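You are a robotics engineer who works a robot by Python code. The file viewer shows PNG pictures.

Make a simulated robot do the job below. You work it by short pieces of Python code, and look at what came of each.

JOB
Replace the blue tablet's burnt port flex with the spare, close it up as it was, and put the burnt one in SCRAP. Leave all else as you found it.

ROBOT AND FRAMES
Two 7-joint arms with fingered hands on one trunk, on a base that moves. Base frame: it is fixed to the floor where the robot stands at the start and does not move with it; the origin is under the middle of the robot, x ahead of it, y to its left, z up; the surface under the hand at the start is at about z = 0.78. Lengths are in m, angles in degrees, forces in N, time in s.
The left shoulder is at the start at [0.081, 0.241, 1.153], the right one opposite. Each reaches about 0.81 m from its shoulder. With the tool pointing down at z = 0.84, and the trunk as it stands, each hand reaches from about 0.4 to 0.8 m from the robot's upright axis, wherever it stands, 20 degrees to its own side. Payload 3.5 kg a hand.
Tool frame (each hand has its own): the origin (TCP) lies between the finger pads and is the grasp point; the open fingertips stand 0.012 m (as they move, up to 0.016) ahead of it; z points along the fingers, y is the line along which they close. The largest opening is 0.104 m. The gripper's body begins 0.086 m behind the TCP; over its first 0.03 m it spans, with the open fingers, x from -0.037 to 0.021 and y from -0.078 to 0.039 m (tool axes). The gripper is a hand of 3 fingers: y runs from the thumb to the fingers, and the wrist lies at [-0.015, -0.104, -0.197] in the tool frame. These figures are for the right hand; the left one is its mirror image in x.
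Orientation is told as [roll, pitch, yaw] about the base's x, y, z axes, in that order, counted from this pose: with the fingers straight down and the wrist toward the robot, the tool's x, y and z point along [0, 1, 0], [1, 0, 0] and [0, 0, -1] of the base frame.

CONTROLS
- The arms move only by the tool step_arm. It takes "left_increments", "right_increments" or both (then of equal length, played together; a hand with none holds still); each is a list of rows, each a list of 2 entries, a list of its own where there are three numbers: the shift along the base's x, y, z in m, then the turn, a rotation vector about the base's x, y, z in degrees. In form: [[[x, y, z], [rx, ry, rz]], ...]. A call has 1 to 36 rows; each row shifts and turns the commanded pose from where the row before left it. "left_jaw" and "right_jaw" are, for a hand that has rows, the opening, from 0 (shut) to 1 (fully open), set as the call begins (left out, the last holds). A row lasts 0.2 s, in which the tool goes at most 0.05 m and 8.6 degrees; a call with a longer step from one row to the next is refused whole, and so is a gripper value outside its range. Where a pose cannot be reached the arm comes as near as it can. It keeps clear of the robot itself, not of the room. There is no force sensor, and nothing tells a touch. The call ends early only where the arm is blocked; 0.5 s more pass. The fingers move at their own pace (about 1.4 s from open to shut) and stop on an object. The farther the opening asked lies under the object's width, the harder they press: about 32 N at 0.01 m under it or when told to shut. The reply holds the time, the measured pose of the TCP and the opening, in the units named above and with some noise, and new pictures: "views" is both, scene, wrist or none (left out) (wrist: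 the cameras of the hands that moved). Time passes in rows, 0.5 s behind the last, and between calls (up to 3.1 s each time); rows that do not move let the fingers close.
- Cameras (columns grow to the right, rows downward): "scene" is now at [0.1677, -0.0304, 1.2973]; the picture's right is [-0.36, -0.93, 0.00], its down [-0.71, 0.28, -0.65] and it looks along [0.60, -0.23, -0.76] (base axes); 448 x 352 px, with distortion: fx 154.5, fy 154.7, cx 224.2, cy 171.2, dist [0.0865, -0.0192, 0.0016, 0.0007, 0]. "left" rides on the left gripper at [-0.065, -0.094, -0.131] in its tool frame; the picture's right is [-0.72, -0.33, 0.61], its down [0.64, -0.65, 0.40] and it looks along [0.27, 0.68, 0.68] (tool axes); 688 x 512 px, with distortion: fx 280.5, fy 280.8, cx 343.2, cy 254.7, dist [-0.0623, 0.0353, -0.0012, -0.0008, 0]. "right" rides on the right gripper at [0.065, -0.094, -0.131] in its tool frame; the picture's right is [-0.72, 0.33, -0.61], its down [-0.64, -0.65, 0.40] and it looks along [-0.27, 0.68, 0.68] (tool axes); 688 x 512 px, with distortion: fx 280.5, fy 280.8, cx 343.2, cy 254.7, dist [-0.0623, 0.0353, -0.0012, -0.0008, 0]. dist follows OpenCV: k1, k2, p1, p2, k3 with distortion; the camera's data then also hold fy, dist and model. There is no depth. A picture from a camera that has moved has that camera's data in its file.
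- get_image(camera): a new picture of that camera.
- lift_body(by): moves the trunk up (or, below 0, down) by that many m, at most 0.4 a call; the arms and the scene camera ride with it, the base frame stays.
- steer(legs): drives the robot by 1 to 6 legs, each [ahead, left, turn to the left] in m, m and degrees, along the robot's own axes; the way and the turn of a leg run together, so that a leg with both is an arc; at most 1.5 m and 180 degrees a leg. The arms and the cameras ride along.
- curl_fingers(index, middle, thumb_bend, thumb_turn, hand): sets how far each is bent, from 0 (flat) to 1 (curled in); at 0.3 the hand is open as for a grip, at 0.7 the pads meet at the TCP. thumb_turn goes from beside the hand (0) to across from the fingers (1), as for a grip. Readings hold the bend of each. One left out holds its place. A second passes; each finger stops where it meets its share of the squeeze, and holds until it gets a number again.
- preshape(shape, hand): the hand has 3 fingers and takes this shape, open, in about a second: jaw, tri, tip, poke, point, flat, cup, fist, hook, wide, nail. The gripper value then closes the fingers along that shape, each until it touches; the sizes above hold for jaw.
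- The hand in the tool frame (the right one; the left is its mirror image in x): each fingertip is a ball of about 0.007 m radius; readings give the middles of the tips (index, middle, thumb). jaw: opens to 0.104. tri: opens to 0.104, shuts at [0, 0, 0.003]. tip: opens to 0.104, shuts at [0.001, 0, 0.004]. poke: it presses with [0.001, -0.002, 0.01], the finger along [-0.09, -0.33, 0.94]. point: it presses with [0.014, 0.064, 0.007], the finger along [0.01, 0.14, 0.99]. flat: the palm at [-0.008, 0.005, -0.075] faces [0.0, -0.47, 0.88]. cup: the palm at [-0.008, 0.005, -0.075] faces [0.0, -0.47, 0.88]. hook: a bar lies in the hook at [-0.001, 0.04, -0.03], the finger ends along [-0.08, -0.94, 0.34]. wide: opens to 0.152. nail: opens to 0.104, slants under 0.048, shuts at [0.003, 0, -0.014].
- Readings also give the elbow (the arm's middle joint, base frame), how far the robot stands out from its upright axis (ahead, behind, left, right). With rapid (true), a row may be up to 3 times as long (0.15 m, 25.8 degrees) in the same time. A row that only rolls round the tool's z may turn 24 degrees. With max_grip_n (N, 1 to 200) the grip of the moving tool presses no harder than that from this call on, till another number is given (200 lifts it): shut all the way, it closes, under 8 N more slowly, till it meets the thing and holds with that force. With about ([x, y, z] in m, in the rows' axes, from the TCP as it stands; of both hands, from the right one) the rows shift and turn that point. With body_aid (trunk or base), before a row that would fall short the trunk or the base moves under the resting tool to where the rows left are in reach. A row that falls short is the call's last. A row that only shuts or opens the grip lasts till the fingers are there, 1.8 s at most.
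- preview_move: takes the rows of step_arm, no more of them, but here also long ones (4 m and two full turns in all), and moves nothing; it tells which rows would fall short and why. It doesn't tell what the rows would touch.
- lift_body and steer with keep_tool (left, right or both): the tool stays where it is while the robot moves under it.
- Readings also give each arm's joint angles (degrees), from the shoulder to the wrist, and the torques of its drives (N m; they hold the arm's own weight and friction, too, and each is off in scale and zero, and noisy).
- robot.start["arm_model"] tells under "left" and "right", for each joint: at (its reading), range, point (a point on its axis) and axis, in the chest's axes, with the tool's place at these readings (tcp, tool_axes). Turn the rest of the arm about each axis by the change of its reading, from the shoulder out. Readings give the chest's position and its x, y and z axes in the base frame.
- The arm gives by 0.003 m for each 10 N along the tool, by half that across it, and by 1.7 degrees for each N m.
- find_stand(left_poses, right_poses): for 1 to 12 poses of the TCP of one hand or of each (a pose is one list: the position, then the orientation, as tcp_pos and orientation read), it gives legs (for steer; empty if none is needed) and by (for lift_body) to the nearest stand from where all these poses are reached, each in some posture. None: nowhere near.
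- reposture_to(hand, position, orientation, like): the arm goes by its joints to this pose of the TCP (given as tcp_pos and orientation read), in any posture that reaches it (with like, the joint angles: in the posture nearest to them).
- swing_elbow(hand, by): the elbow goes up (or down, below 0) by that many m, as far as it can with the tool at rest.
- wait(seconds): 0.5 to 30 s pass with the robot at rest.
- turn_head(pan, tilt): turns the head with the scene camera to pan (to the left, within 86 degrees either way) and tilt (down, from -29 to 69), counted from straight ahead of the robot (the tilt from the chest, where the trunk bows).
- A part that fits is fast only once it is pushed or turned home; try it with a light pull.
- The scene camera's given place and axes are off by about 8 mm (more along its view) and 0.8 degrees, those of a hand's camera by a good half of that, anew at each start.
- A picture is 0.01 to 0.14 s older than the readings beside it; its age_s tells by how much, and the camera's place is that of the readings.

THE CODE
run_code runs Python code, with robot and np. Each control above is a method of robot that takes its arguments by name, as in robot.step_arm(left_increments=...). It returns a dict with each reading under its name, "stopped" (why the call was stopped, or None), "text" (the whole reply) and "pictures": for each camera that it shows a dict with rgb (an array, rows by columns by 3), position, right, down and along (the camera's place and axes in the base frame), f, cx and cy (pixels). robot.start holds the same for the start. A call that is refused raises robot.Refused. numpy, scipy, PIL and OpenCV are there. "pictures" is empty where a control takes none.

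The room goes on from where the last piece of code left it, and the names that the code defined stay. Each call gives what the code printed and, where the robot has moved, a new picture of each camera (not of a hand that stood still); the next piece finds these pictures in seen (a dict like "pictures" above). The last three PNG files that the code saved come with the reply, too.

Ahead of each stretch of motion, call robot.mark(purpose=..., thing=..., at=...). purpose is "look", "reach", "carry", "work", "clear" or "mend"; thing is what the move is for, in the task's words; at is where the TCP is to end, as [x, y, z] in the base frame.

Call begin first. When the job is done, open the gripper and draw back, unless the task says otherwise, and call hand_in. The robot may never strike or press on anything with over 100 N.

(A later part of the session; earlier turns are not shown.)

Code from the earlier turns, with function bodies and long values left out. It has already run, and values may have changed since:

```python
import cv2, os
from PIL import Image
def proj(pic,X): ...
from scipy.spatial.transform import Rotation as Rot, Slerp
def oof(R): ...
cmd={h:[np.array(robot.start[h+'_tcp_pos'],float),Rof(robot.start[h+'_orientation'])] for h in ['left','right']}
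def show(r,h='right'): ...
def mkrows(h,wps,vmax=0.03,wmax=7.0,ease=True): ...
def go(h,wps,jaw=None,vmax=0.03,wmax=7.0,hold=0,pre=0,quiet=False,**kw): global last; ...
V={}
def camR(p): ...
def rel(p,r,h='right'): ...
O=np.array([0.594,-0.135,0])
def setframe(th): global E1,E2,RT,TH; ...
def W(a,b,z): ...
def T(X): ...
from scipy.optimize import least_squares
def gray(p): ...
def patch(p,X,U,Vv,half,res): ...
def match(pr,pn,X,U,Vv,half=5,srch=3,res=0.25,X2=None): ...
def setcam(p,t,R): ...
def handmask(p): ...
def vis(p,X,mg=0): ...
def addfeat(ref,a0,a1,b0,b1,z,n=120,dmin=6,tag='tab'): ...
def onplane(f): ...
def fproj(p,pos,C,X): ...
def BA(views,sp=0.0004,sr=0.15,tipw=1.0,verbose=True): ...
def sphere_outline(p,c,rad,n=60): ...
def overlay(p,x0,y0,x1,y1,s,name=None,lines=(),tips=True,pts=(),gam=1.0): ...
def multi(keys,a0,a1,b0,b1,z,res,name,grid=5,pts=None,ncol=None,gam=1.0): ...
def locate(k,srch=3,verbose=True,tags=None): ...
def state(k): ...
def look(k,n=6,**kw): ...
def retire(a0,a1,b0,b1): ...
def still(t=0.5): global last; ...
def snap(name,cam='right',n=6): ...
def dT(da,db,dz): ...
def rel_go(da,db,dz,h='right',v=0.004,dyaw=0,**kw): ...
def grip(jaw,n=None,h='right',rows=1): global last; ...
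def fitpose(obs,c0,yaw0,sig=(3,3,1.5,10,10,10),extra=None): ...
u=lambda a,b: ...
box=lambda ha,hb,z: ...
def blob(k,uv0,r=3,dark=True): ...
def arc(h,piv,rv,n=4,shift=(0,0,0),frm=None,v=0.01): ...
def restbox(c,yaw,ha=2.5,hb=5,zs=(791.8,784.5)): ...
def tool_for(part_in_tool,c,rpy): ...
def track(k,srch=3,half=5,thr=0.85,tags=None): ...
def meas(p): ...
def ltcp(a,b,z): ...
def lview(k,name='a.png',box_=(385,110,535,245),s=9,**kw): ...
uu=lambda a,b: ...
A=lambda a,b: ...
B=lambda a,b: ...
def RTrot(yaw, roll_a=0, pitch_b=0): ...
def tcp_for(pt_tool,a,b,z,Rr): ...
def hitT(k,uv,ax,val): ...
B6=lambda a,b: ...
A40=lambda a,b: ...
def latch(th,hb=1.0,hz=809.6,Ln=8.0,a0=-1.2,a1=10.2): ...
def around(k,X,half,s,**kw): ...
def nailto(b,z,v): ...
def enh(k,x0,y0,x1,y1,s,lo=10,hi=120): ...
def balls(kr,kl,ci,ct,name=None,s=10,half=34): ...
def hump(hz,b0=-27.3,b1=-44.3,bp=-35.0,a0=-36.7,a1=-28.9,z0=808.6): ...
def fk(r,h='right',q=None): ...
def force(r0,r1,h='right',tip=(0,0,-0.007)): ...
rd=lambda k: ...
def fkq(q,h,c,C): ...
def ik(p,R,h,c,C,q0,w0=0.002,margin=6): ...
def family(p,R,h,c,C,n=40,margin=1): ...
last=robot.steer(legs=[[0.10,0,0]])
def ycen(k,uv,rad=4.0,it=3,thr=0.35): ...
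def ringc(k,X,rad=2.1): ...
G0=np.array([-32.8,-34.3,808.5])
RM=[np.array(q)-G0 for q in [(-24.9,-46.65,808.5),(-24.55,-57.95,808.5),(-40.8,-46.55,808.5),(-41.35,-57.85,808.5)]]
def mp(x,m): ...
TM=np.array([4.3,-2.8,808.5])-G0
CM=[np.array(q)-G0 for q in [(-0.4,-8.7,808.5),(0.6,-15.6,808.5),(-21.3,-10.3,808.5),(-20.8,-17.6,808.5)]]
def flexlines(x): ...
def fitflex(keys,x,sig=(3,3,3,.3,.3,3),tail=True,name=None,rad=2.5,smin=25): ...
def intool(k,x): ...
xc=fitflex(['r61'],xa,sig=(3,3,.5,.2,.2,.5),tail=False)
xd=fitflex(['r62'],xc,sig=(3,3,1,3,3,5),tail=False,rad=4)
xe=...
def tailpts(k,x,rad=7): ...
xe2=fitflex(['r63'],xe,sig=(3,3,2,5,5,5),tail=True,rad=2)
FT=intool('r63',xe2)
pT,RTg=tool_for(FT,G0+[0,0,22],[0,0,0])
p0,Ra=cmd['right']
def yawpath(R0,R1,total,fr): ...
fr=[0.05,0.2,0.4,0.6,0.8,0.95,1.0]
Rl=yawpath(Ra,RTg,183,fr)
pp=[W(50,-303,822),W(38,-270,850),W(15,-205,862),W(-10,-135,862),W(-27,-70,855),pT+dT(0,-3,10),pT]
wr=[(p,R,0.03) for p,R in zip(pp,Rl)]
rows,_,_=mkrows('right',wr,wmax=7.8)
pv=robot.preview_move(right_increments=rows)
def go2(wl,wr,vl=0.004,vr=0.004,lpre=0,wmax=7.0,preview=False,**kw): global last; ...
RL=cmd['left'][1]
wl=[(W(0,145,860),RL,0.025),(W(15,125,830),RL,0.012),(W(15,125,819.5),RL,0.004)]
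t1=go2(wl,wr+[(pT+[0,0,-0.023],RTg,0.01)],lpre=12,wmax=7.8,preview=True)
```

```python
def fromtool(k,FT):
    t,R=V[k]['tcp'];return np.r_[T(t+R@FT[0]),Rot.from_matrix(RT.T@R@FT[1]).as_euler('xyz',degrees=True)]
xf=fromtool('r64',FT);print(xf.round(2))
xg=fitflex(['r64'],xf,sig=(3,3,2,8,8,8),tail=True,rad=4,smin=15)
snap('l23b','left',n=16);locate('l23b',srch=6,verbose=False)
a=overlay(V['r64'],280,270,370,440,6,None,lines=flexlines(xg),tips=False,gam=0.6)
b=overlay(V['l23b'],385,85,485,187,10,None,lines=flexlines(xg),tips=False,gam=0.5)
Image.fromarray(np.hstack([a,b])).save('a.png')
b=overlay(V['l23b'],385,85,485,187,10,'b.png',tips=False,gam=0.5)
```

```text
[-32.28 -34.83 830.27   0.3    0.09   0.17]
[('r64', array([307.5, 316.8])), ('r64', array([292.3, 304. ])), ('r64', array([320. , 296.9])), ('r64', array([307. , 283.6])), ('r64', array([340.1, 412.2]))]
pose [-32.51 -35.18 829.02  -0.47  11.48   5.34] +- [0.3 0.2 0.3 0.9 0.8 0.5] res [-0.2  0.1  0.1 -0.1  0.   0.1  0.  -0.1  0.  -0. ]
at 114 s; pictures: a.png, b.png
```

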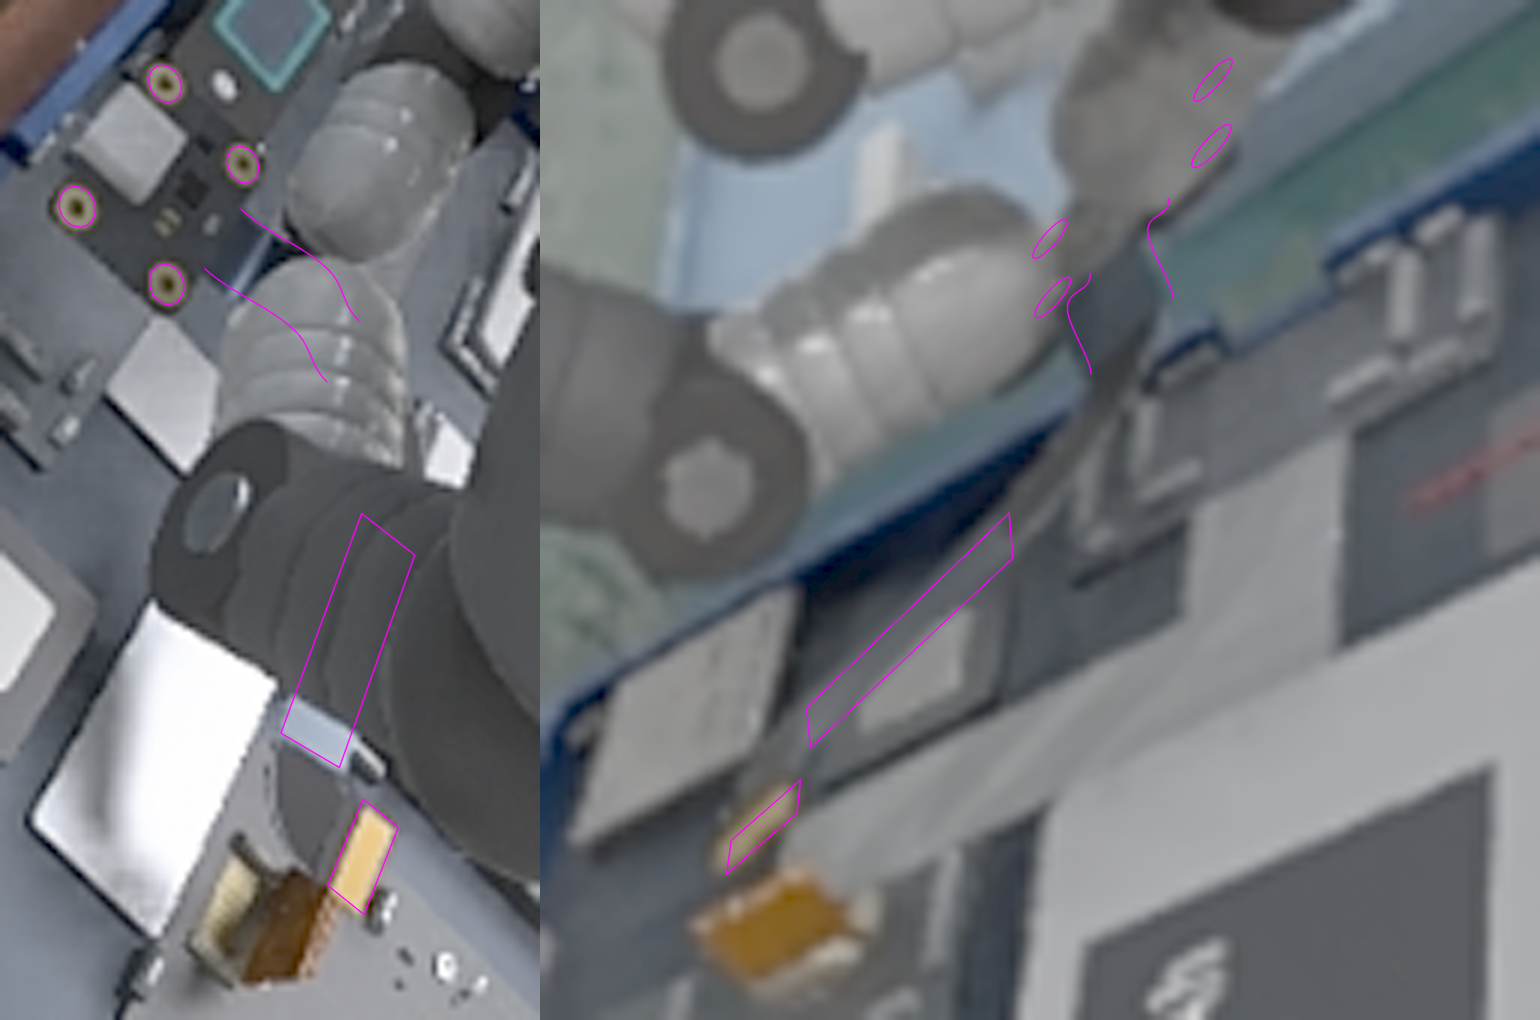

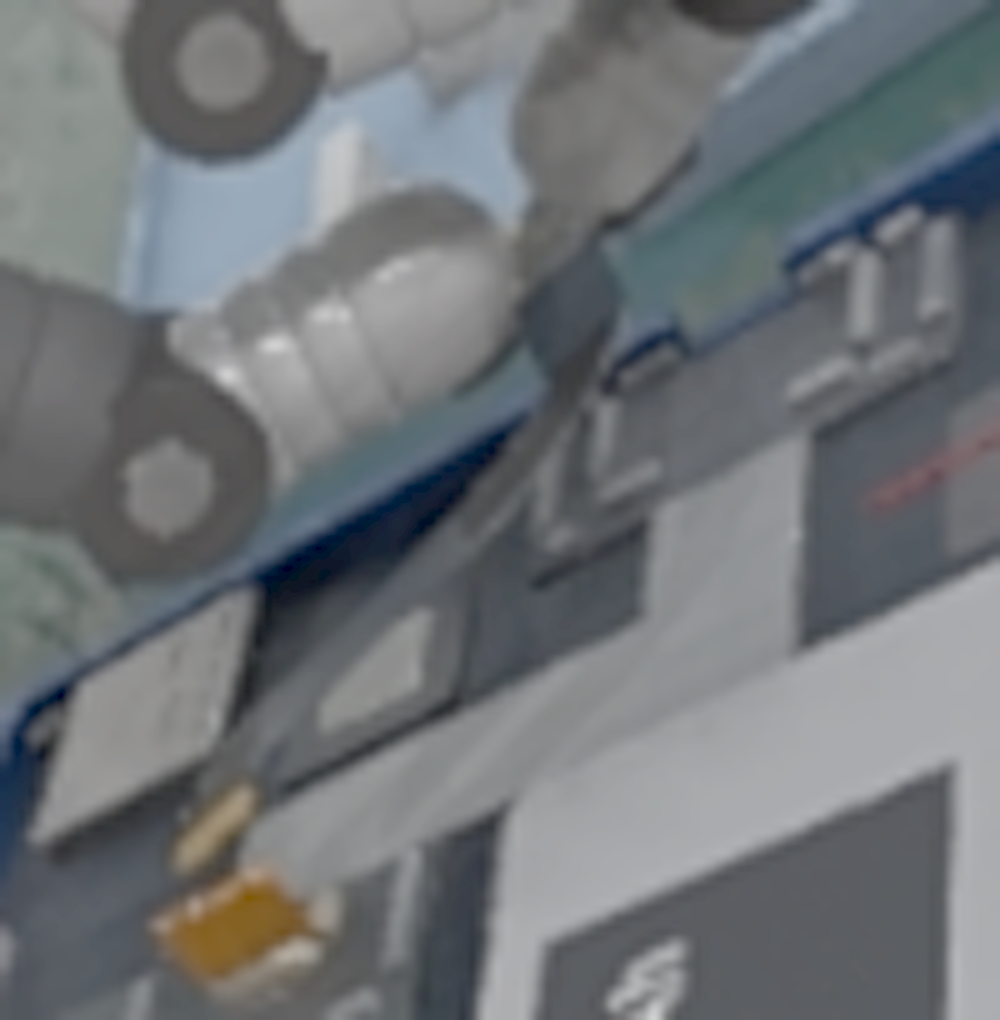

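```python
def fit2(kr,kl,x,sig=(3,3,2,8,8,8),rad=3,usetailL=True,usetailR=True,smin=15):
    ob=[]
    for m in RM:
        uv,s_=ringc(kr,mp(x,[m])[0],rad)
        if s_>smin: ob.append((kr,m,uv,0.25))
    if usetailR: ob.append((kr,TM,ycen(kr,proj(V[kr],mp(x,[TM]))[0],7),0.3))
    if usetailL: ob.append((kl,TM,ycen(kl,proj(V[kl],mp(x,[TM]))[0],5),0.3))
    x0=np.array(x,float)
    def fun(x):
        return np.r_[np.concatenate([(proj(V[k],mp(x,[m]))[0]-uv)/sg for k,m,uv,sg in ob]),(x-x0)/sig]
    s=least_squares(fun,x0,loss='soft_l1');cov=np.sqrt(np.diag(np.linalg.inv(s.jac.T@s.jac)))
    print('pose',s.x.round(2),'+-',cov.round(1),'res',(s.fun[:-6]*0.25).round(1))
    print('  tail',T(mp(s.x,[TM])[0]).round(2),'pcb',T(mp(s.x,[np.mean(RM,0)])[0]).round(2),'in tool',(intool(kr,s.x)[0]*1000).round(2))
    return s.x
def place(k,FT,c,rpy=(0,0,0)):
    """commanded pose that brings the held part to c, given the true pose seen in view k"""
    p,R=tool_for(FT,c,rpy);t,Rt=V[k]['tcp'];pc,Rc=V[k]['cmd']
    return p+(pc-t),R@Rt.T@Rc
def both(kr,kl,x,name='a.png',L=None):
    L=flexlines(x) if L is None else L
    a=overlay(V[kr],280,270,370,440,6,None,lines=L,tips=False,gam=0.6)
    b=overlay(V[kl],385,95,485,197,10,None,lines=L,tips=False,gam=0.5)
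    Image.fromarray(np.hstack([a,b])).save(name)
xg2=fit2('r64','l23b',xg,usetailL=False)
xg2=fit2('r64','l23b',xg)
FT=intool('r64',xg2)
pa,Ra_=place('r64',FT,G0+[0,-1.0,18]);pb,_=place('r64',FT,G0+[0,-0.7,7])
print(T(pb),oof(Ra_))
go('right',[(pa,Ra_,0.003),(pb,Ra_,0.004)],wmax=5)
look('r65',srch=5);snap('l24','left',n=12);locate('l24',srch=4,verbose=False)
xh=fit2('r65','l24',fromtool('r65',FT),usetailL=False)
both('r65','l24',xh)
```

```text
pose [-32.07 -35.27 829.36  -0.69  11.62   5.35] +- [0.4 0.2 0.4 1.  0.8 0.6] res [-0.2  0.2  0.  -0.1  0.   0.1  0.  -0.1  0.1 -0.1]
  tail [  1.1   -0.53 821.52] pcb [-30.45 -53.15 829.59] in tool [ 2.22 -2.32 -4.88]
pose [-32.   -35.29 829.41  -0.7   11.57   5.32] +- [0.4 0.2 0.4 0.9 0.8 0.5] res [-0.2  0.2  0.  -0.1  0.   0.1  0.  -0.1  0.1  0.   0.1 -0.1]
  tail [  1.19  -0.56 821.59] pcb [-30.39 -53.16 829.65] in tool [ 2.25 -2.38 -4.95]
[-35.78172537 -32.31073816 810.78597822] [ -0.84102018   0.78302062 163.70054866]
t 115.9 stop None | pos [0.5497, -0.154, 0.8104] ori [-1.1, 0.6, 163.8] w 0.0015 tips [[0.0046, 0.0074, -0.0123], [-0.0084, -0.0015, -0.0593], [0.0026, -0.0096, -0.0151]] bend [0.75, 1.0, 0.5, 1.0]
   q [76.5, 27.2, -79.4, 74.9, 103.1, -100.1, -116.0] tq [12.63, 0.73, 4.64, 1.08, 0.36, -0.35, 0.02] chest [0.1629, -0.0002, 1.155]
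   cmd [ 0.5493 -0.1531  0.8108] [ -0.84   0.78 163.7 ] rows 6
r65 n 66 med 0.13 vis-meas [-0.6   0.67 -0.49 -0.15 -0.07  0.02]
  tcpT [-35.73 -32.34 809.91] ori [ -0.98   0.71 163.82] cmdT [-35.78 -32.31 810.79] index [-42.9 -37.6 822. ] thumb [-26.1 -34.6 825.1] mid [-34.5 -36.1 823.6]
pose [-33.34 -34.08 814.81   0.62  -0.83  -5.4 ] +- [0.2 0.2 0.3 1.  0.8 0.5] res [-0.1  0.1  0.  -0.1 -0.   0.   0.1 -0.   0.  -0. ]
  tail [  6.55  -6.21 815.69] pcb [-35.13 -51.94 814.61] in tool [ 1.82 -2.32 -4.9 ]
at 116 s; pictures: scene, right, a.png
```

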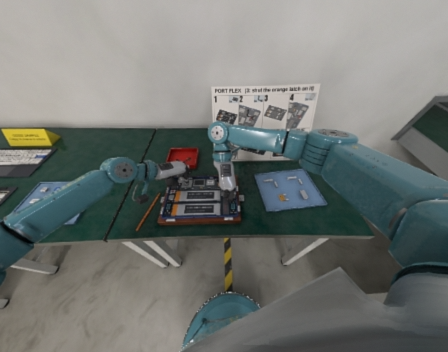

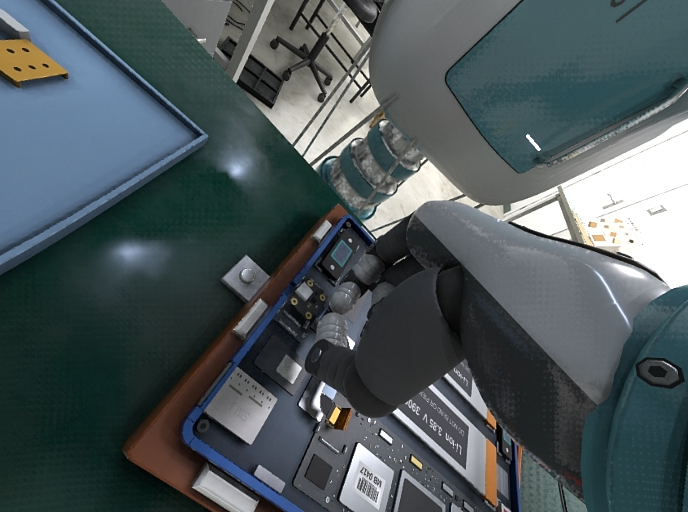

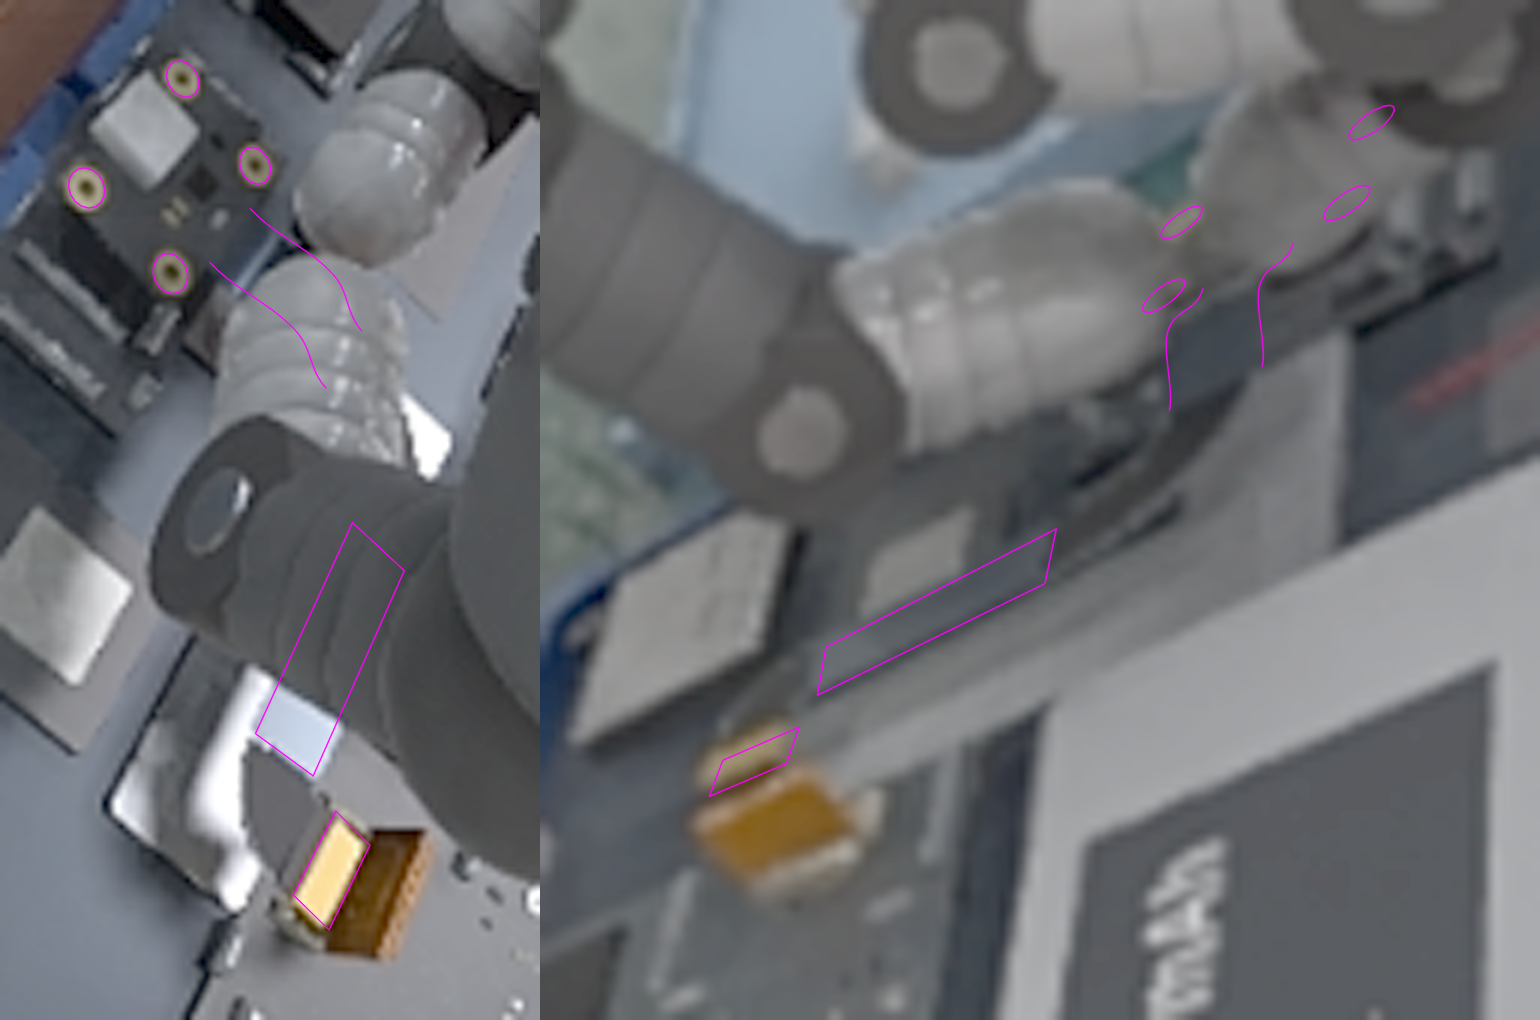

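```python
xh2=fit2('r65','l24',xh)
FT=intool('r65',xh2)
pa,Ra_=place('r65',FT,G0+[0,-0.1,5.5]);pb,_=place('r65',FT,G0+[0,0.1,3.0])
print(T(pb),oof(Ra_))
go('right',[(pa,Ra_,0.002),(pb,Ra_,0.002)],wmax=3)
look('r66',srch=5);snap('l25','left',n=12);locate('l25',srch=4,verbose=False)
xi=fit2('r66','l25',fromtool('r66',FT),usetailL=False)
both('r66','l25',xi)
```

```text
pose [-33.32 -34.14 814.68  -1.44  -0.01  -4.13] +- [0.6 0.3 0.7 1.5 1.  0.9] res [-0.1  0.6  0.1  0.4 -0.1 -0.1  0.1 -0.1 -0.2 -0.9 -0.  -2.9]
  tail [  5.95  -5.4  813.89] pcb [-34.71 -52.03 815.13] in tool [ 1.88 -2.34 -4.77]
[-35.38783246 -32.42984035 807.65154574] [ -2.26382941   0.97230636 167.80456911]
t 116.7 stop None | pos [0.5504, -0.1534, 0.8067] ori [-2.2, 0.7, 167.9] w 0.0021 tips [[0.0046, 0.0074, -0.0123], [-0.0084, -0.0015, -0.0593], [0.0037, -0.0101, -0.0156]] bend [0.75, 1.0, 0.5, 1.0]
   q [76.5, 26.6, -79.6, 74.3, 102.3, -101.1, -120.3] tq [12.7, 1.03, 4.58, 1.52, 0.37, -0.31, 0.08] chest [0.1629, -0.0003, 1.155]
   cmd [ 0.5497 -0.1534  0.8077] [ -2.26   0.97 167.8 ] rows 3
r66 n 61 med 0.11 vis-meas [-0.09 -0.16  0.32  0.   -0.15 -0.  ]
  tcpT [-34.77 -32.37 807.02] ori [ -2.23   0.85 167.9 ] cmdT [-35.39 -32.43 807.65] index [-41.6 -38.4 819. ] thumb [-24.4 -35.3 822.6] mid [-33.  -36.9 820.8]
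pose [-31.99 -34.63 812.56   1.01  -5.61  -2.93] +- [0.2 0.2 0.3 0.9 0.7 0.5] res [-0.2  0.1  0.1 -0.   0.   0.1  0.1 -0.1  0.  -0. ]
  tail [  6.44  -5.07 816.74] pcb [-32.98 -52.56 812.24] in tool [ 2.41 -2.52 -5.61]
at 117 s; pictures: scene, right, a.png
```

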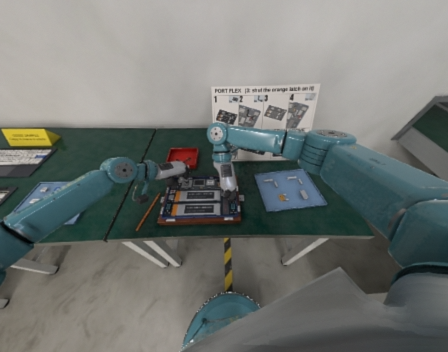

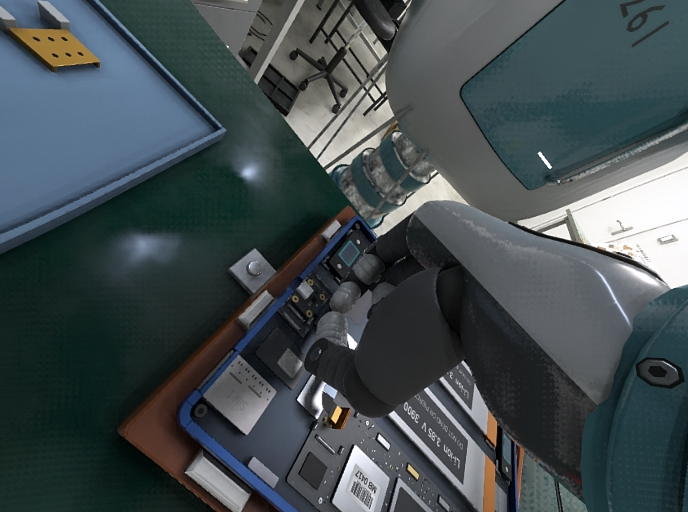

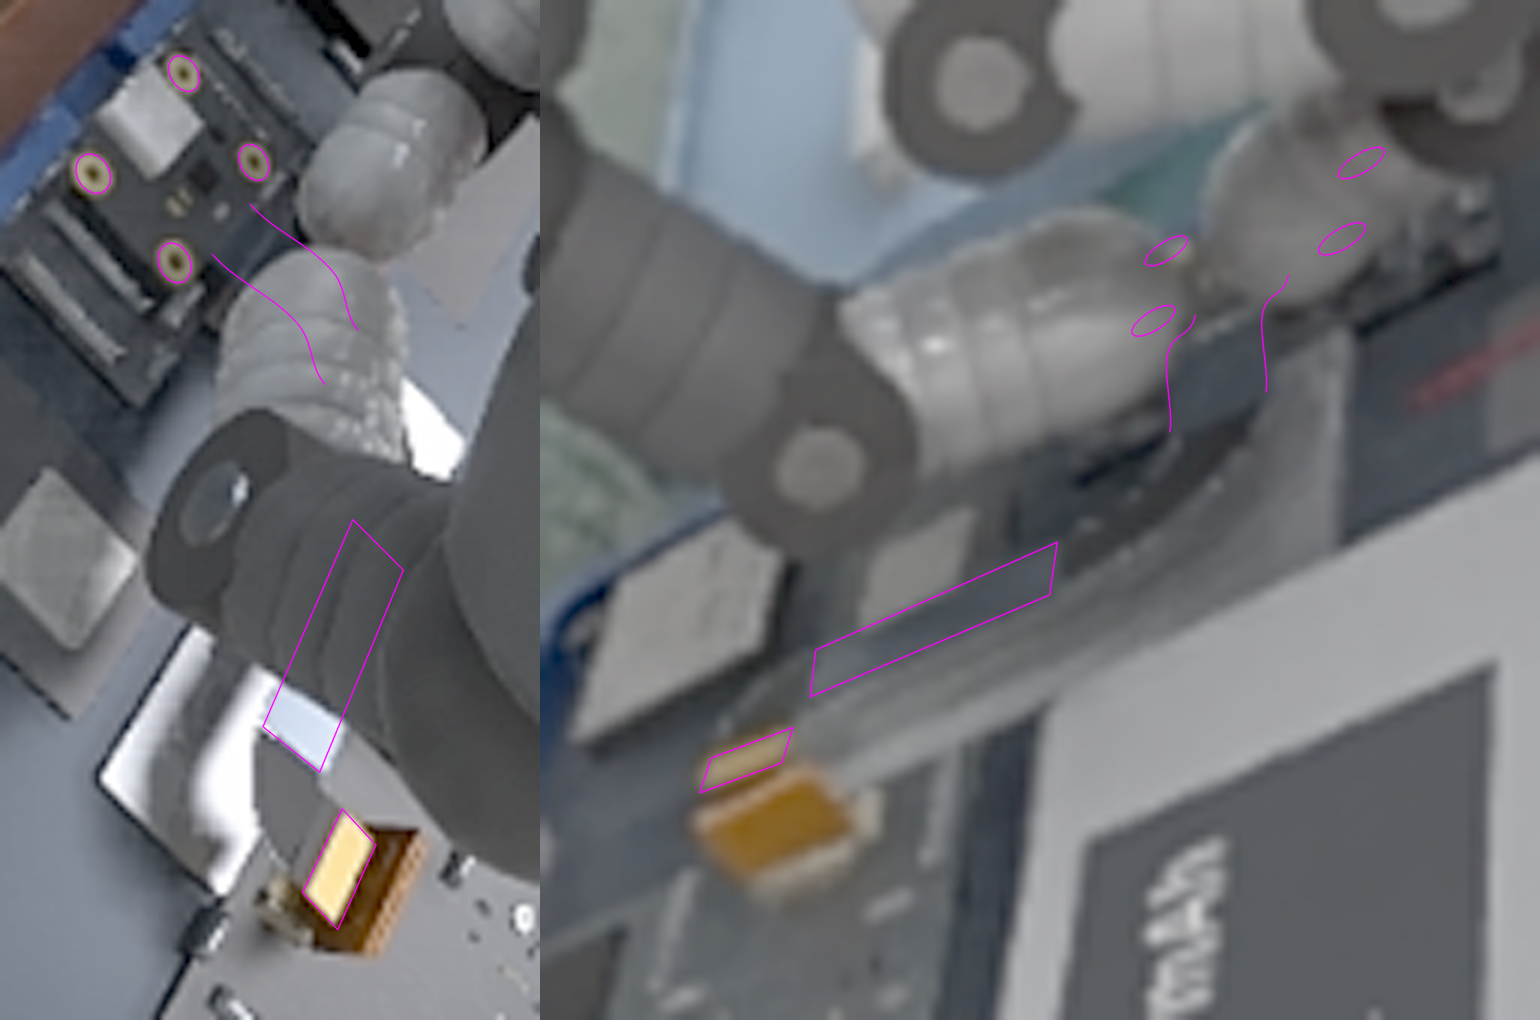

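```python
ims=[]
for k in ['r64','r65','r66']:
    ims.append(around(k,W(4.5,-1,814),18,14,gam=0.7,lines=[latch(90)]))
for k in ['l23b','l24','l25']:
    ims.append(around(k,W(4.5,-1,816),14,18,gam=0.55,lines=[latch(90)]))
Image.fromarray(np.vstack([np.hstack(ims[:3]),np.hstack(ims[3:])])).save('a.png')
for k in ['r64','r65','r66']: print(k,proj(V[k],W(4.5,-1,814))[0].astype(int)-18,T(V[k]['position']).round(0))
for k in ['l23b','l24','l25']: print(k,proj(V[k],W(4.5,-1,816))[0].astype(int)-14,T(V[k]['position']).round(0))
print(force(rd('r65'),rd('r66')))
```

```text
r64 [309 402] [ 85. -82. 940.]
r65 [323 398] [ 55. -94. 945.]
r66 [321 397] [ 60. -90. 941.]
l23b [392 159] [-103.  189.  923.]
l24 [392 159] [-103.  189.  923.]
l25 [392 159] [-103.  189.  923.]
(array([ 0.1,  0. , -0.1]), array([ 0.08,  0.31, -0.06,  0.42, -0.01,  0.05,  0.06]))
at 117 s; pictures: a.png
```

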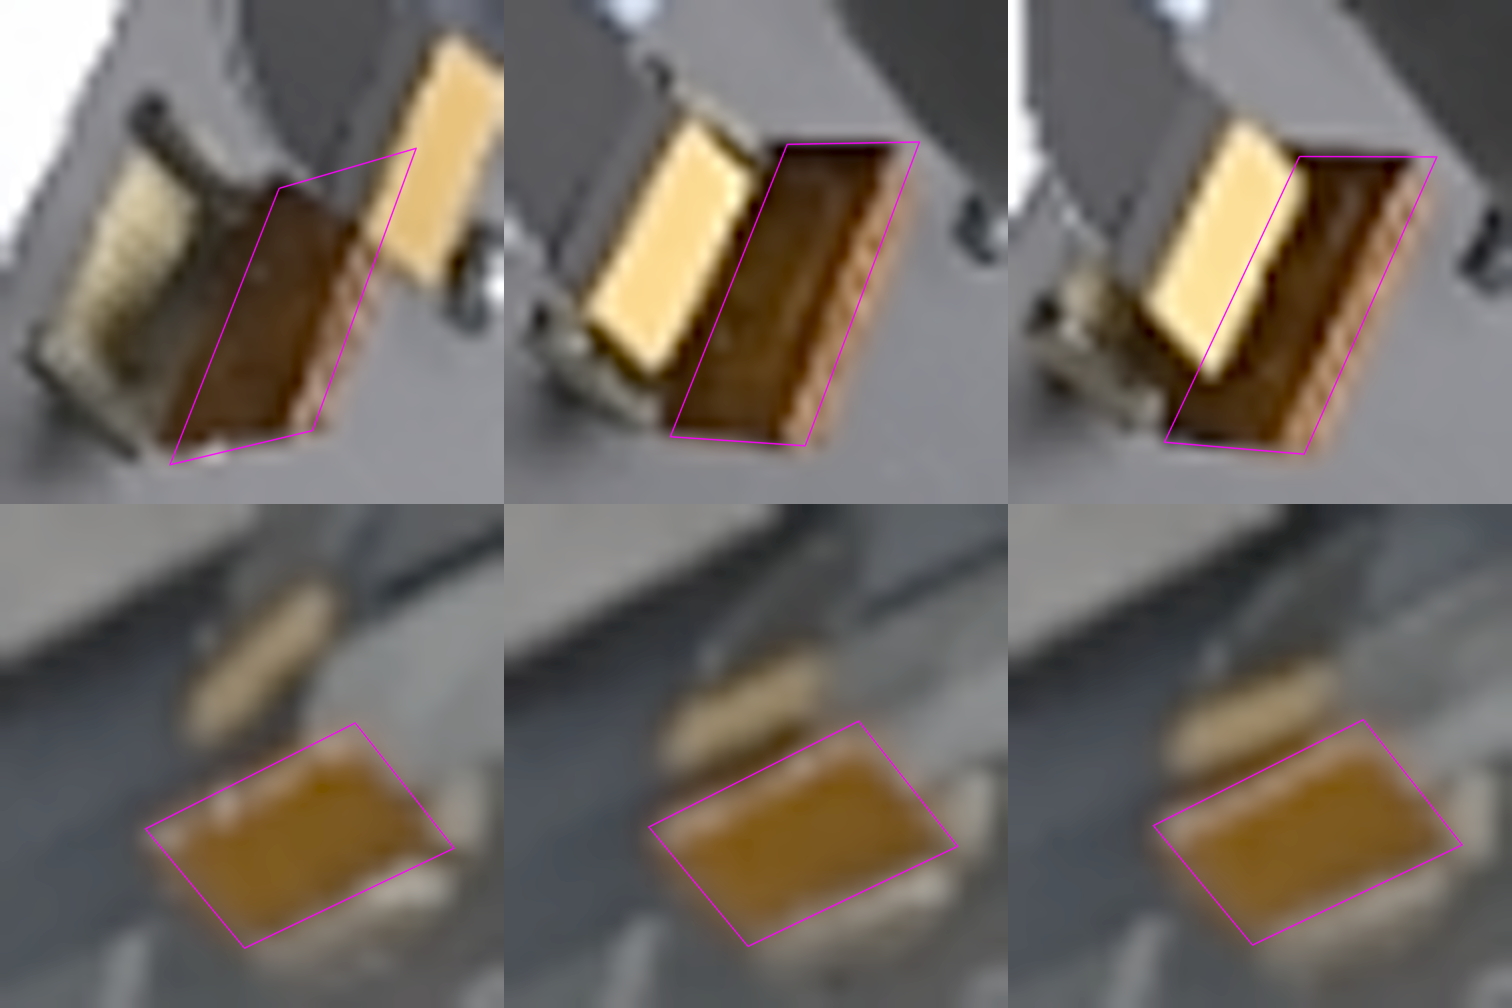

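```python
FT=intool('r66',xi)
pa,Ra1=place('r66',FT,G0+[0.1,0.3,4.1],(0.8,-4.5,0.3));pb,Ra2=place('r66',FT,G0+[0,0.25,3.2],(0.2,-1,0.3))
print(T(pb),oof(Ra2))
go('right',[(pa,Ra1,0.002),(pb,Ra2,0.002)],wmax=3)
look('r67',srch=5);snap('l26','left',n=12);locate('l26',srch=4,verbose=False)
xj=fit2('r67','l26',fromtool('r67',FT),usetailL=False)
both('r67','l26',xj)
```

```text
[-36.75349021 -32.08189987 807.00678392] [ -2.32291113  -3.70539144 170.99351709]
t 117.7 stop None | pos [0.549, -0.1525, 0.8077] ori [-2.5, -3.8, 171.2] w 0.0022 tips [[0.0046, 0.0074, -0.0123], [-0.0084, -0.0015, -0.0593], [0.0037, -0.0101, -0.0156]] bend [0.75, 1.0, 0.5, 1.0]
   q [76.6, 23.4, -79.8, 67.7, 104.1, -105.6, -125.7] tq [12.93, 0.69, 4.46, 1.11, 0.51, -0.49, 0.02] chest [0.1629, -0.0002, 1.155]
   cmd [ 0.5485 -0.1526  0.807 ] [ -2.32  -3.71 170.99] rows 3
r67 n 66 med 0.13 vis-meas [-0.05  0.44 -0.75 -0.02 -0.13  0.05]
  tcpT [-36.35 -31.4  806.95] ori [ -2.5   -3.67 171.25] cmdT [-36.75 -32.08 807.01] index [-41.8 -37.7 819.5] thumb [-24.6 -33.5 821.7] mid [-33.2 -35.6 820.6]
pose [-33.08 -33.45 812.23   0.64  -1.78  -0.12] +- [0.3 0.1 0.3 0.9 0.7 0.6] res [-0.3  0.3  0.  -0.1  0.   0.1  0.1 -0.1  0.1 -0.1]
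  tail [  4.05  -2.03 813.74] pcb [-33.21 -51.4  812.03] in tool [ 2.41 -2.46 -5.56]
at 118 s; pictures: scene, right, a.png
```

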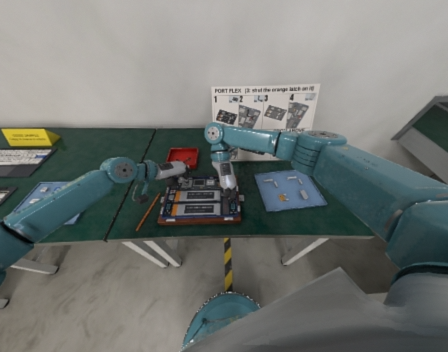

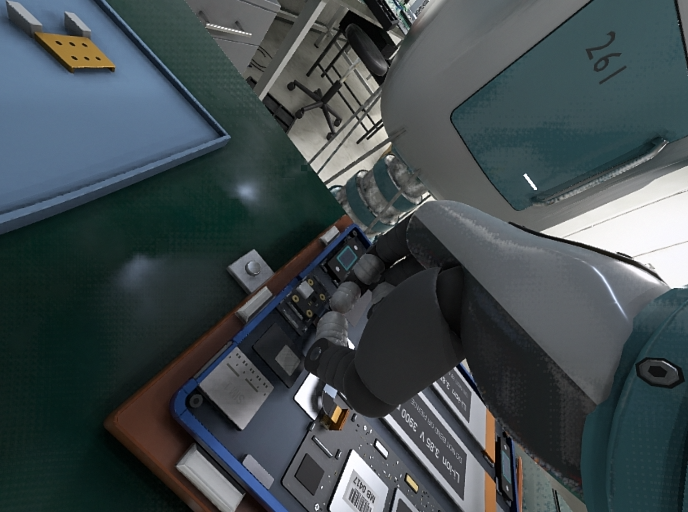

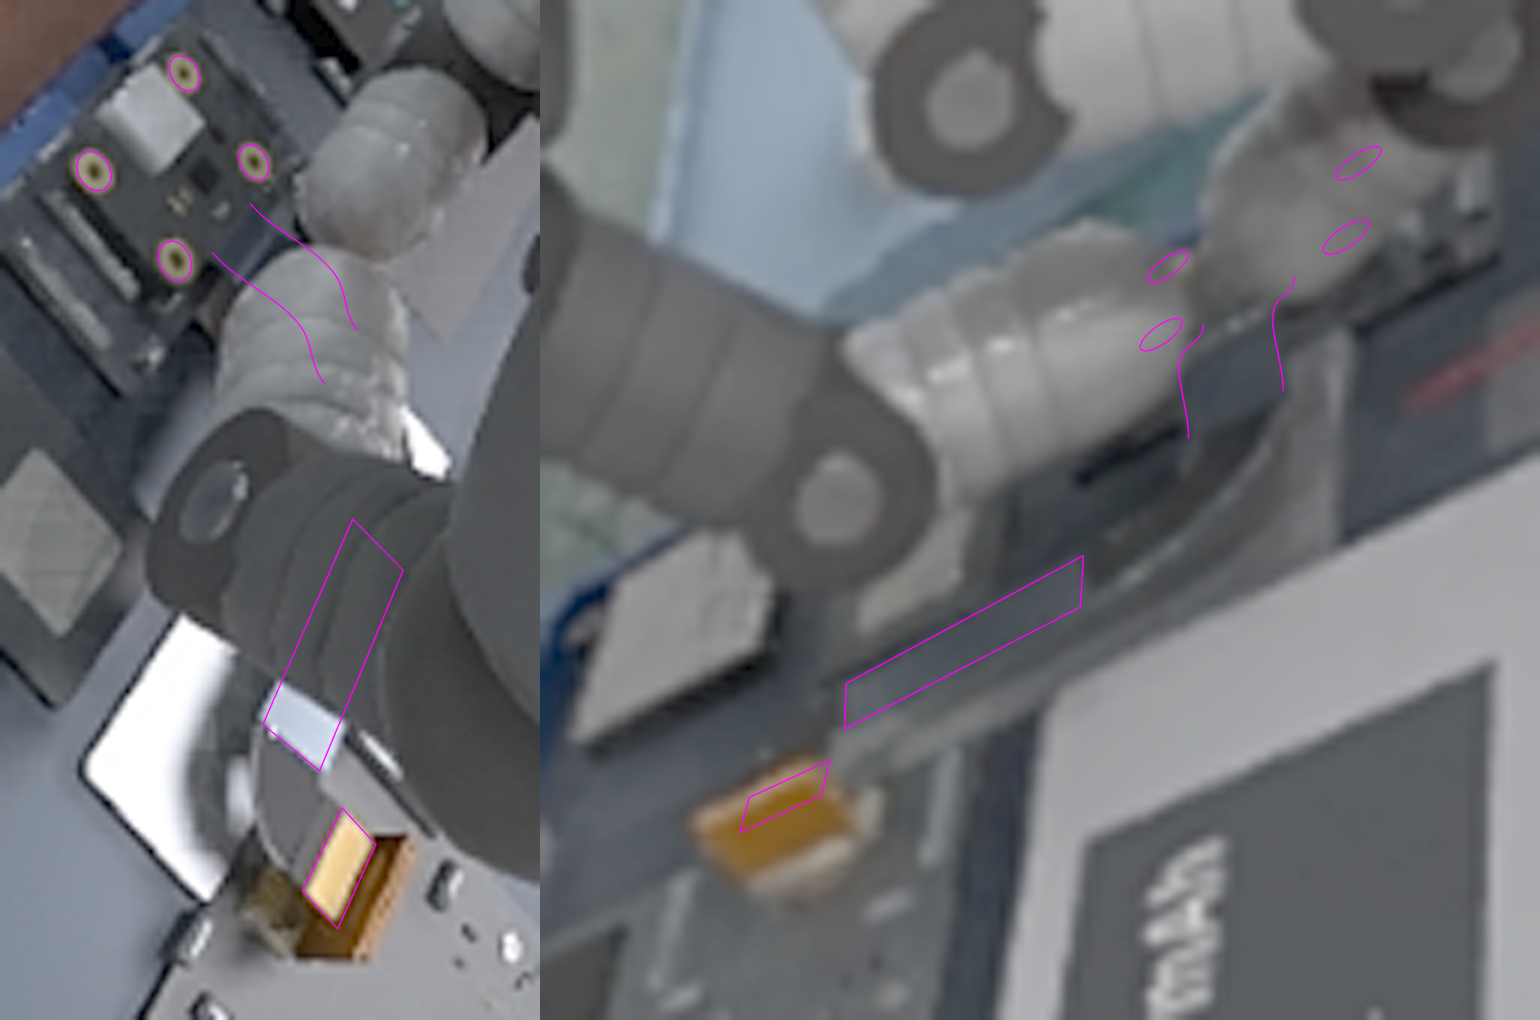

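```python
def strip(k,x):
    # ortho view in the flex's own plane
    aa=np.arange(48,-14,-0.08);bb=np.arange(40,-8,-0.08);AA,BB=np.meshgrid(aa,bb,indexing='ij')
    Rr=Rot.from_euler('xyz',x[3:],degrees=True).as_matrix()
    P=np.c_[AA.ravel(),BB.ravel(),0*AA.ravel()]@Rr.T+x[:3]
    X=O+P@RT.T/1000
    uv=proj(V[k],X).reshape(*AA.shape,2).astype(np.float32)
    im=cv2.remap(V[k]['rgb'],uv[...,0],uv[...,1],cv2.INTER_CUBIC).astype(float)
    im=np.clip((im-20)/90,0,1)**0.8*255;im=np.ascontiguousarray(im.astype(np.uint8))
    pl=np.array([[(40-q[1])/0.08,(48-q[0])/0.08] for q in (CM[0],CM[1],CM[3],CM[2],CM[0])]).astype(np.int32)
    cv2.polylines(im,[pl],False,(255,0,255),1);return im
print(O,W(0,0,0))
d=np.array([0.55,-0.39,0.74])
Image.fromarray(np.hstack([strip('l15',np.r_[G0,0,0,0]),strip('l26',xj),strip('l26',xj+np.r_[0.7*d,0,0,0])])).save('a.png')
```

```text
[ 0.594 -0.135  0.   ] [ 0.594 -0.135  0.   ]
at 118 s; pictures: a.png
```

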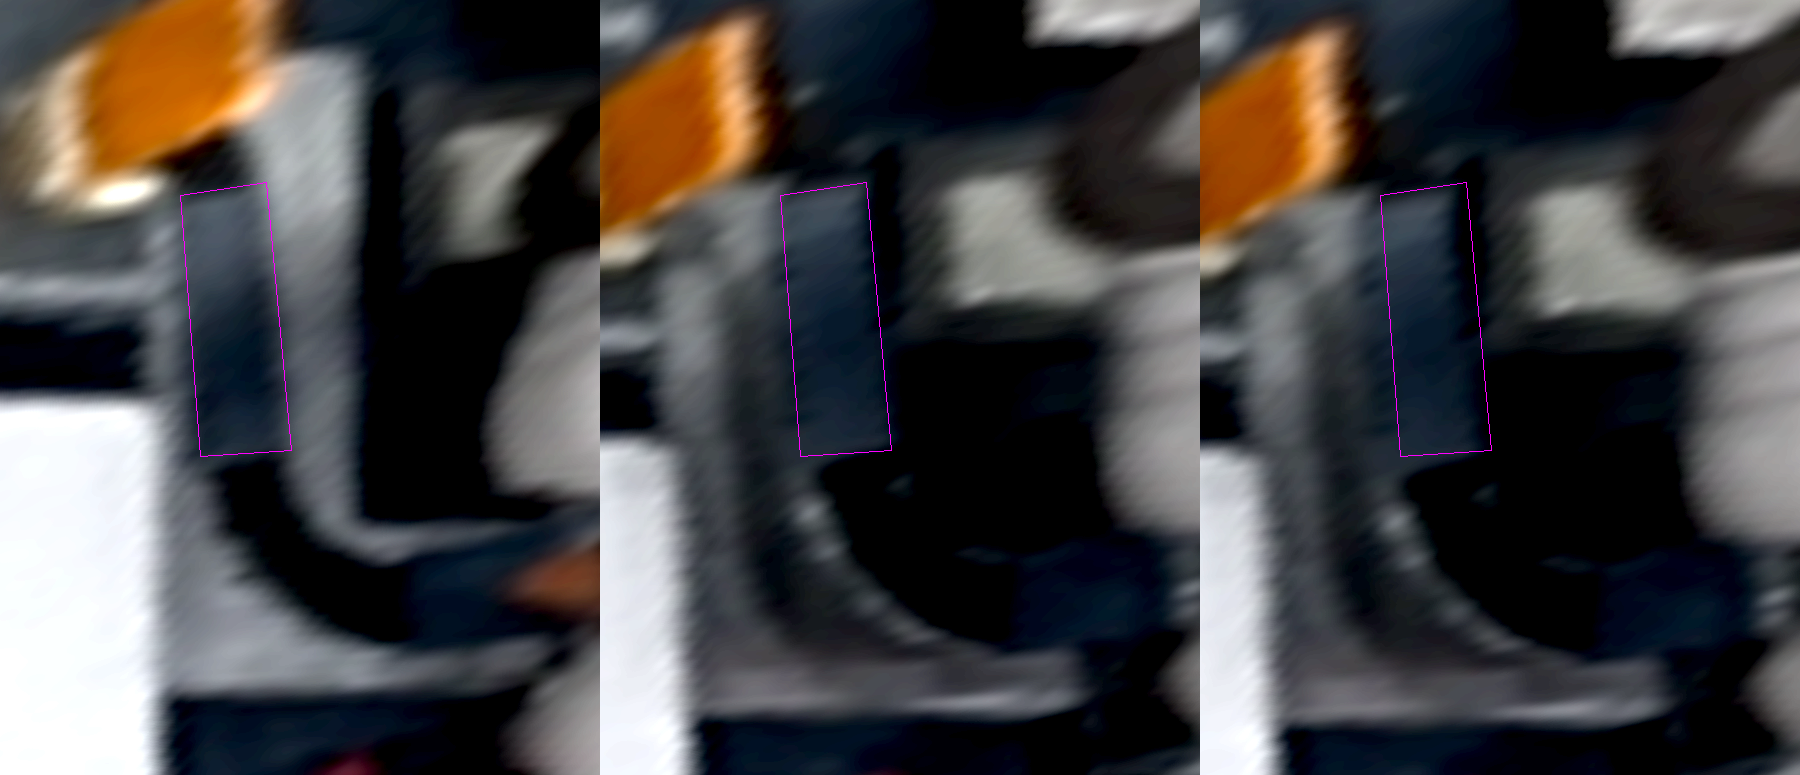

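```python
FT=intool('r67',xj)
pa,Ra1=place('r67',FT,G0+[0,0.15,2.6],(0.3,-0.6,0));pb,Ra2=place('r67',FT,G0+[0,0.1,1.2],(0.2,-0.3,0))
go('right',[(pa,Ra1,0.0015),(pb,Ra2,0.0015)],wmax=3)
look('r68',srch=5);snap('l27','left',n=12);locate('l27',srch=4,verbose=False)
xk=fit2('r68','l27',fromtool('r68',FT),usetailL=False)
print(force(rd('r67'),rd('r68')))
both('r68','l27',xk,L=flexlines(np.r_[G0,0,0,0]))
```

```text
t 118.4 stop None | pos [0.5495, -0.154, 0.8056] ori [-2.3, -5.2, 171.2] w 0.0022 tips [[0.0046, 0.0074, -0.0123], [-0.0084, -0.0015, -0.0593], [0.0029, -0.01, -0.0153]] bend [0.75, 1.0, 0.5, 1.0]
   q [76.4, 22.5, -79.9, 65.3, 104.5, -106.6, -126.9] tq [13.16, 1.26, 3.74, 1.27, 0.2, -0.75, 0.15] chest [0.1629, -0.0001, 1.155]
   cmd [ 0.5484 -0.1534  0.8045] [ -2.17  -5.24 171.09] rows 2
r68 n 67 med 0.13 vis-meas [-0.58  0.37 -0.91 -0.01 -0.07  0.05]
  tcpT [-35.9  -32.7  804.69] ori [ -2.3   -5.13 171.25] cmdT [-36.61 -32.88 804.55] index [-41.1 -38.9 817.4] thumb [-24.1 -33.9 818.9] mid [-32.6 -36.4 818.2]
pose [-33.81 -34.35 808.74  -0.06   0.32   0.26] +- [0.3 0.1 0.3 0.9 0.7 0.5] res [-0.2  0.   0.1 -0.  -0.  -0.1  0.1  0.1  0.   0. ]
  tail [  3.15  -2.69 808.5 ] pcb [-33.83 -52.3  808.76] in tool [ 1.86 -1.36 -4.27]
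(array([-0.3,  1.8,  0.4]), array([ 0.5 , -0.29, -0.29,  0.46, -0.03,  0.04,  0.07]))
at 118 s; pictures: scene, a.png
```

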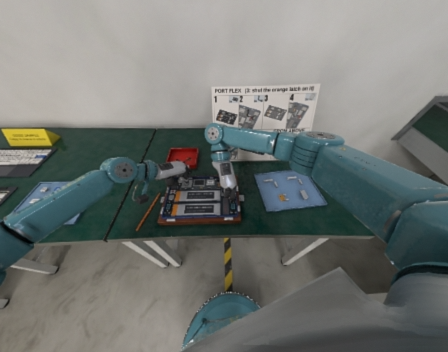

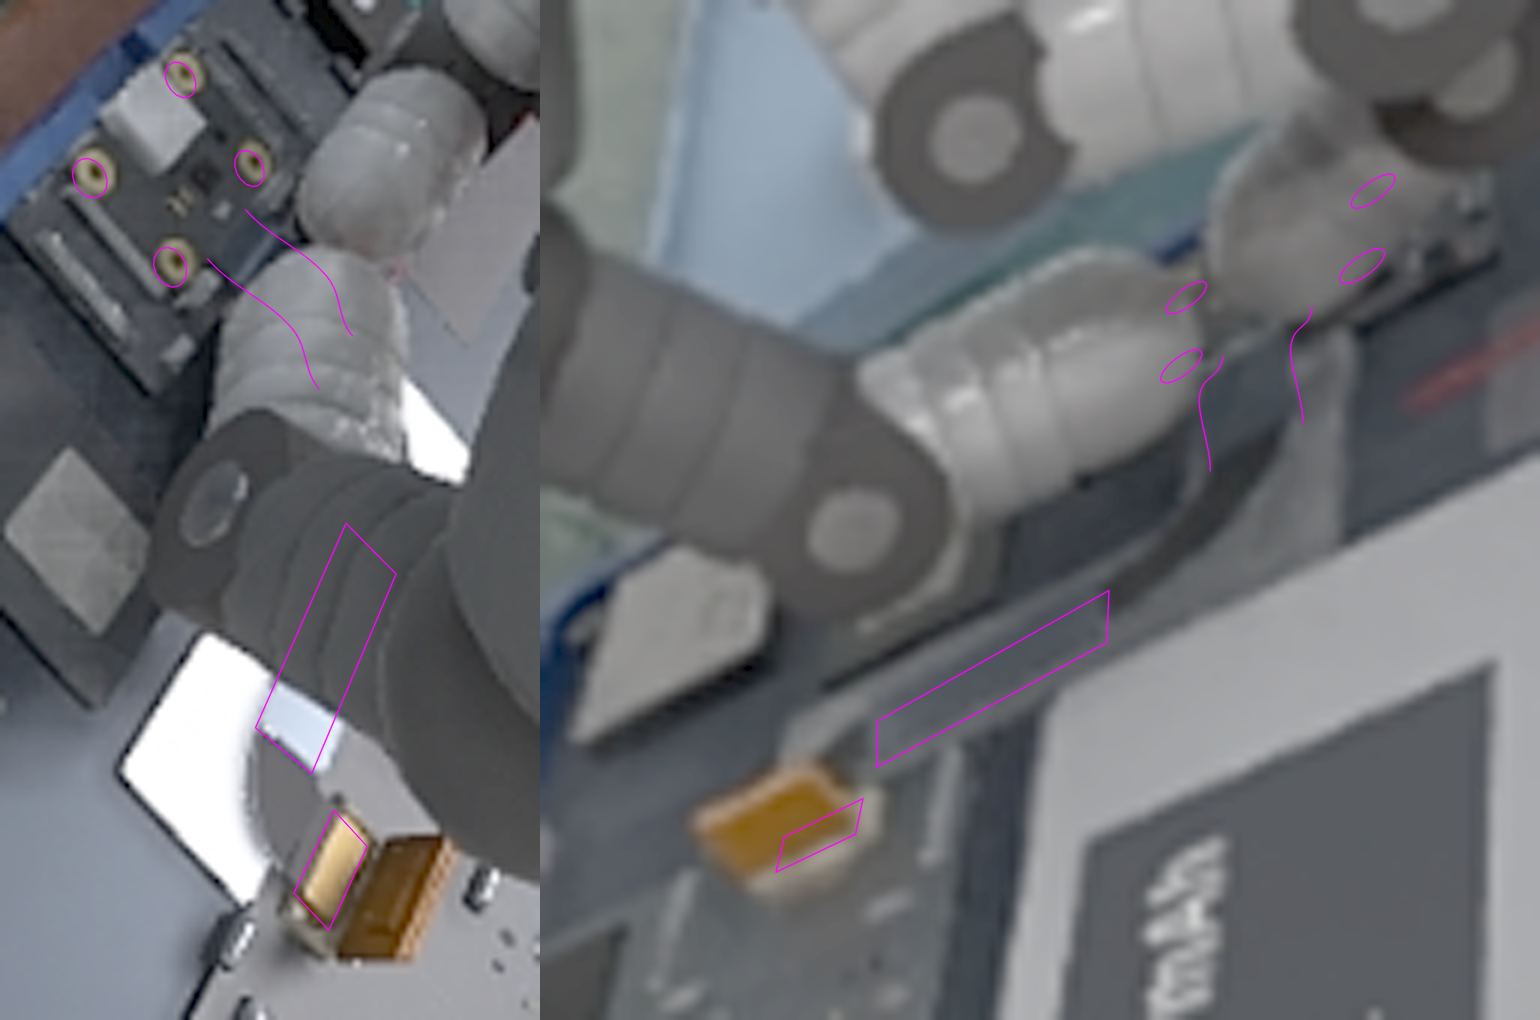

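```python
xp=fromtool('r68',FT);print(xp.round(2))
xk2=fit2('r68','l27',xp,sig=(.5,.5,.3,1,1,1),usetailL=False,usetailR=False,rad=1.5)
Image.fromarray(np.hstack([strip('l15',np.r_[G0,0,0,0]),strip('l27',xk2),strip('l27',np.r_[G0,0,0,0])])).save('a.png')
S0=flexlines(np.r_[G0,0,0,0])
a=around('r68',W(-33,-50,809),28,14,gam=0.6,lines=S0)
b=around('r68',W(4,-4,809),20,14,gam=0.7,lines=S0)
b=np.vstack([b,np.zeros((a.shape[0]-b.shape[0],b.shape[1],3),np.uint8)])
Image.fromarray(np.hstack([a,b])).save('b.png')
```

```text
[-32.51 -34.71 809.91   0.16  -0.39  -0.09]
pose [-32.72 -34.63 809.96   0.18  -0.47   0.13] +- [0.3 0.1 0.3 0.7 0.6 0.4] res [-0.1  0.1  0.  -0.1  0.  -0.  -0.   0. ]
  tail [  4.3   -3.05 810.37] pcb [-32.78 -52.58 809.91] in tool [ 2.29 -2.26 -5.6 ]
at 118 s; pictures: a.png, b.png
```

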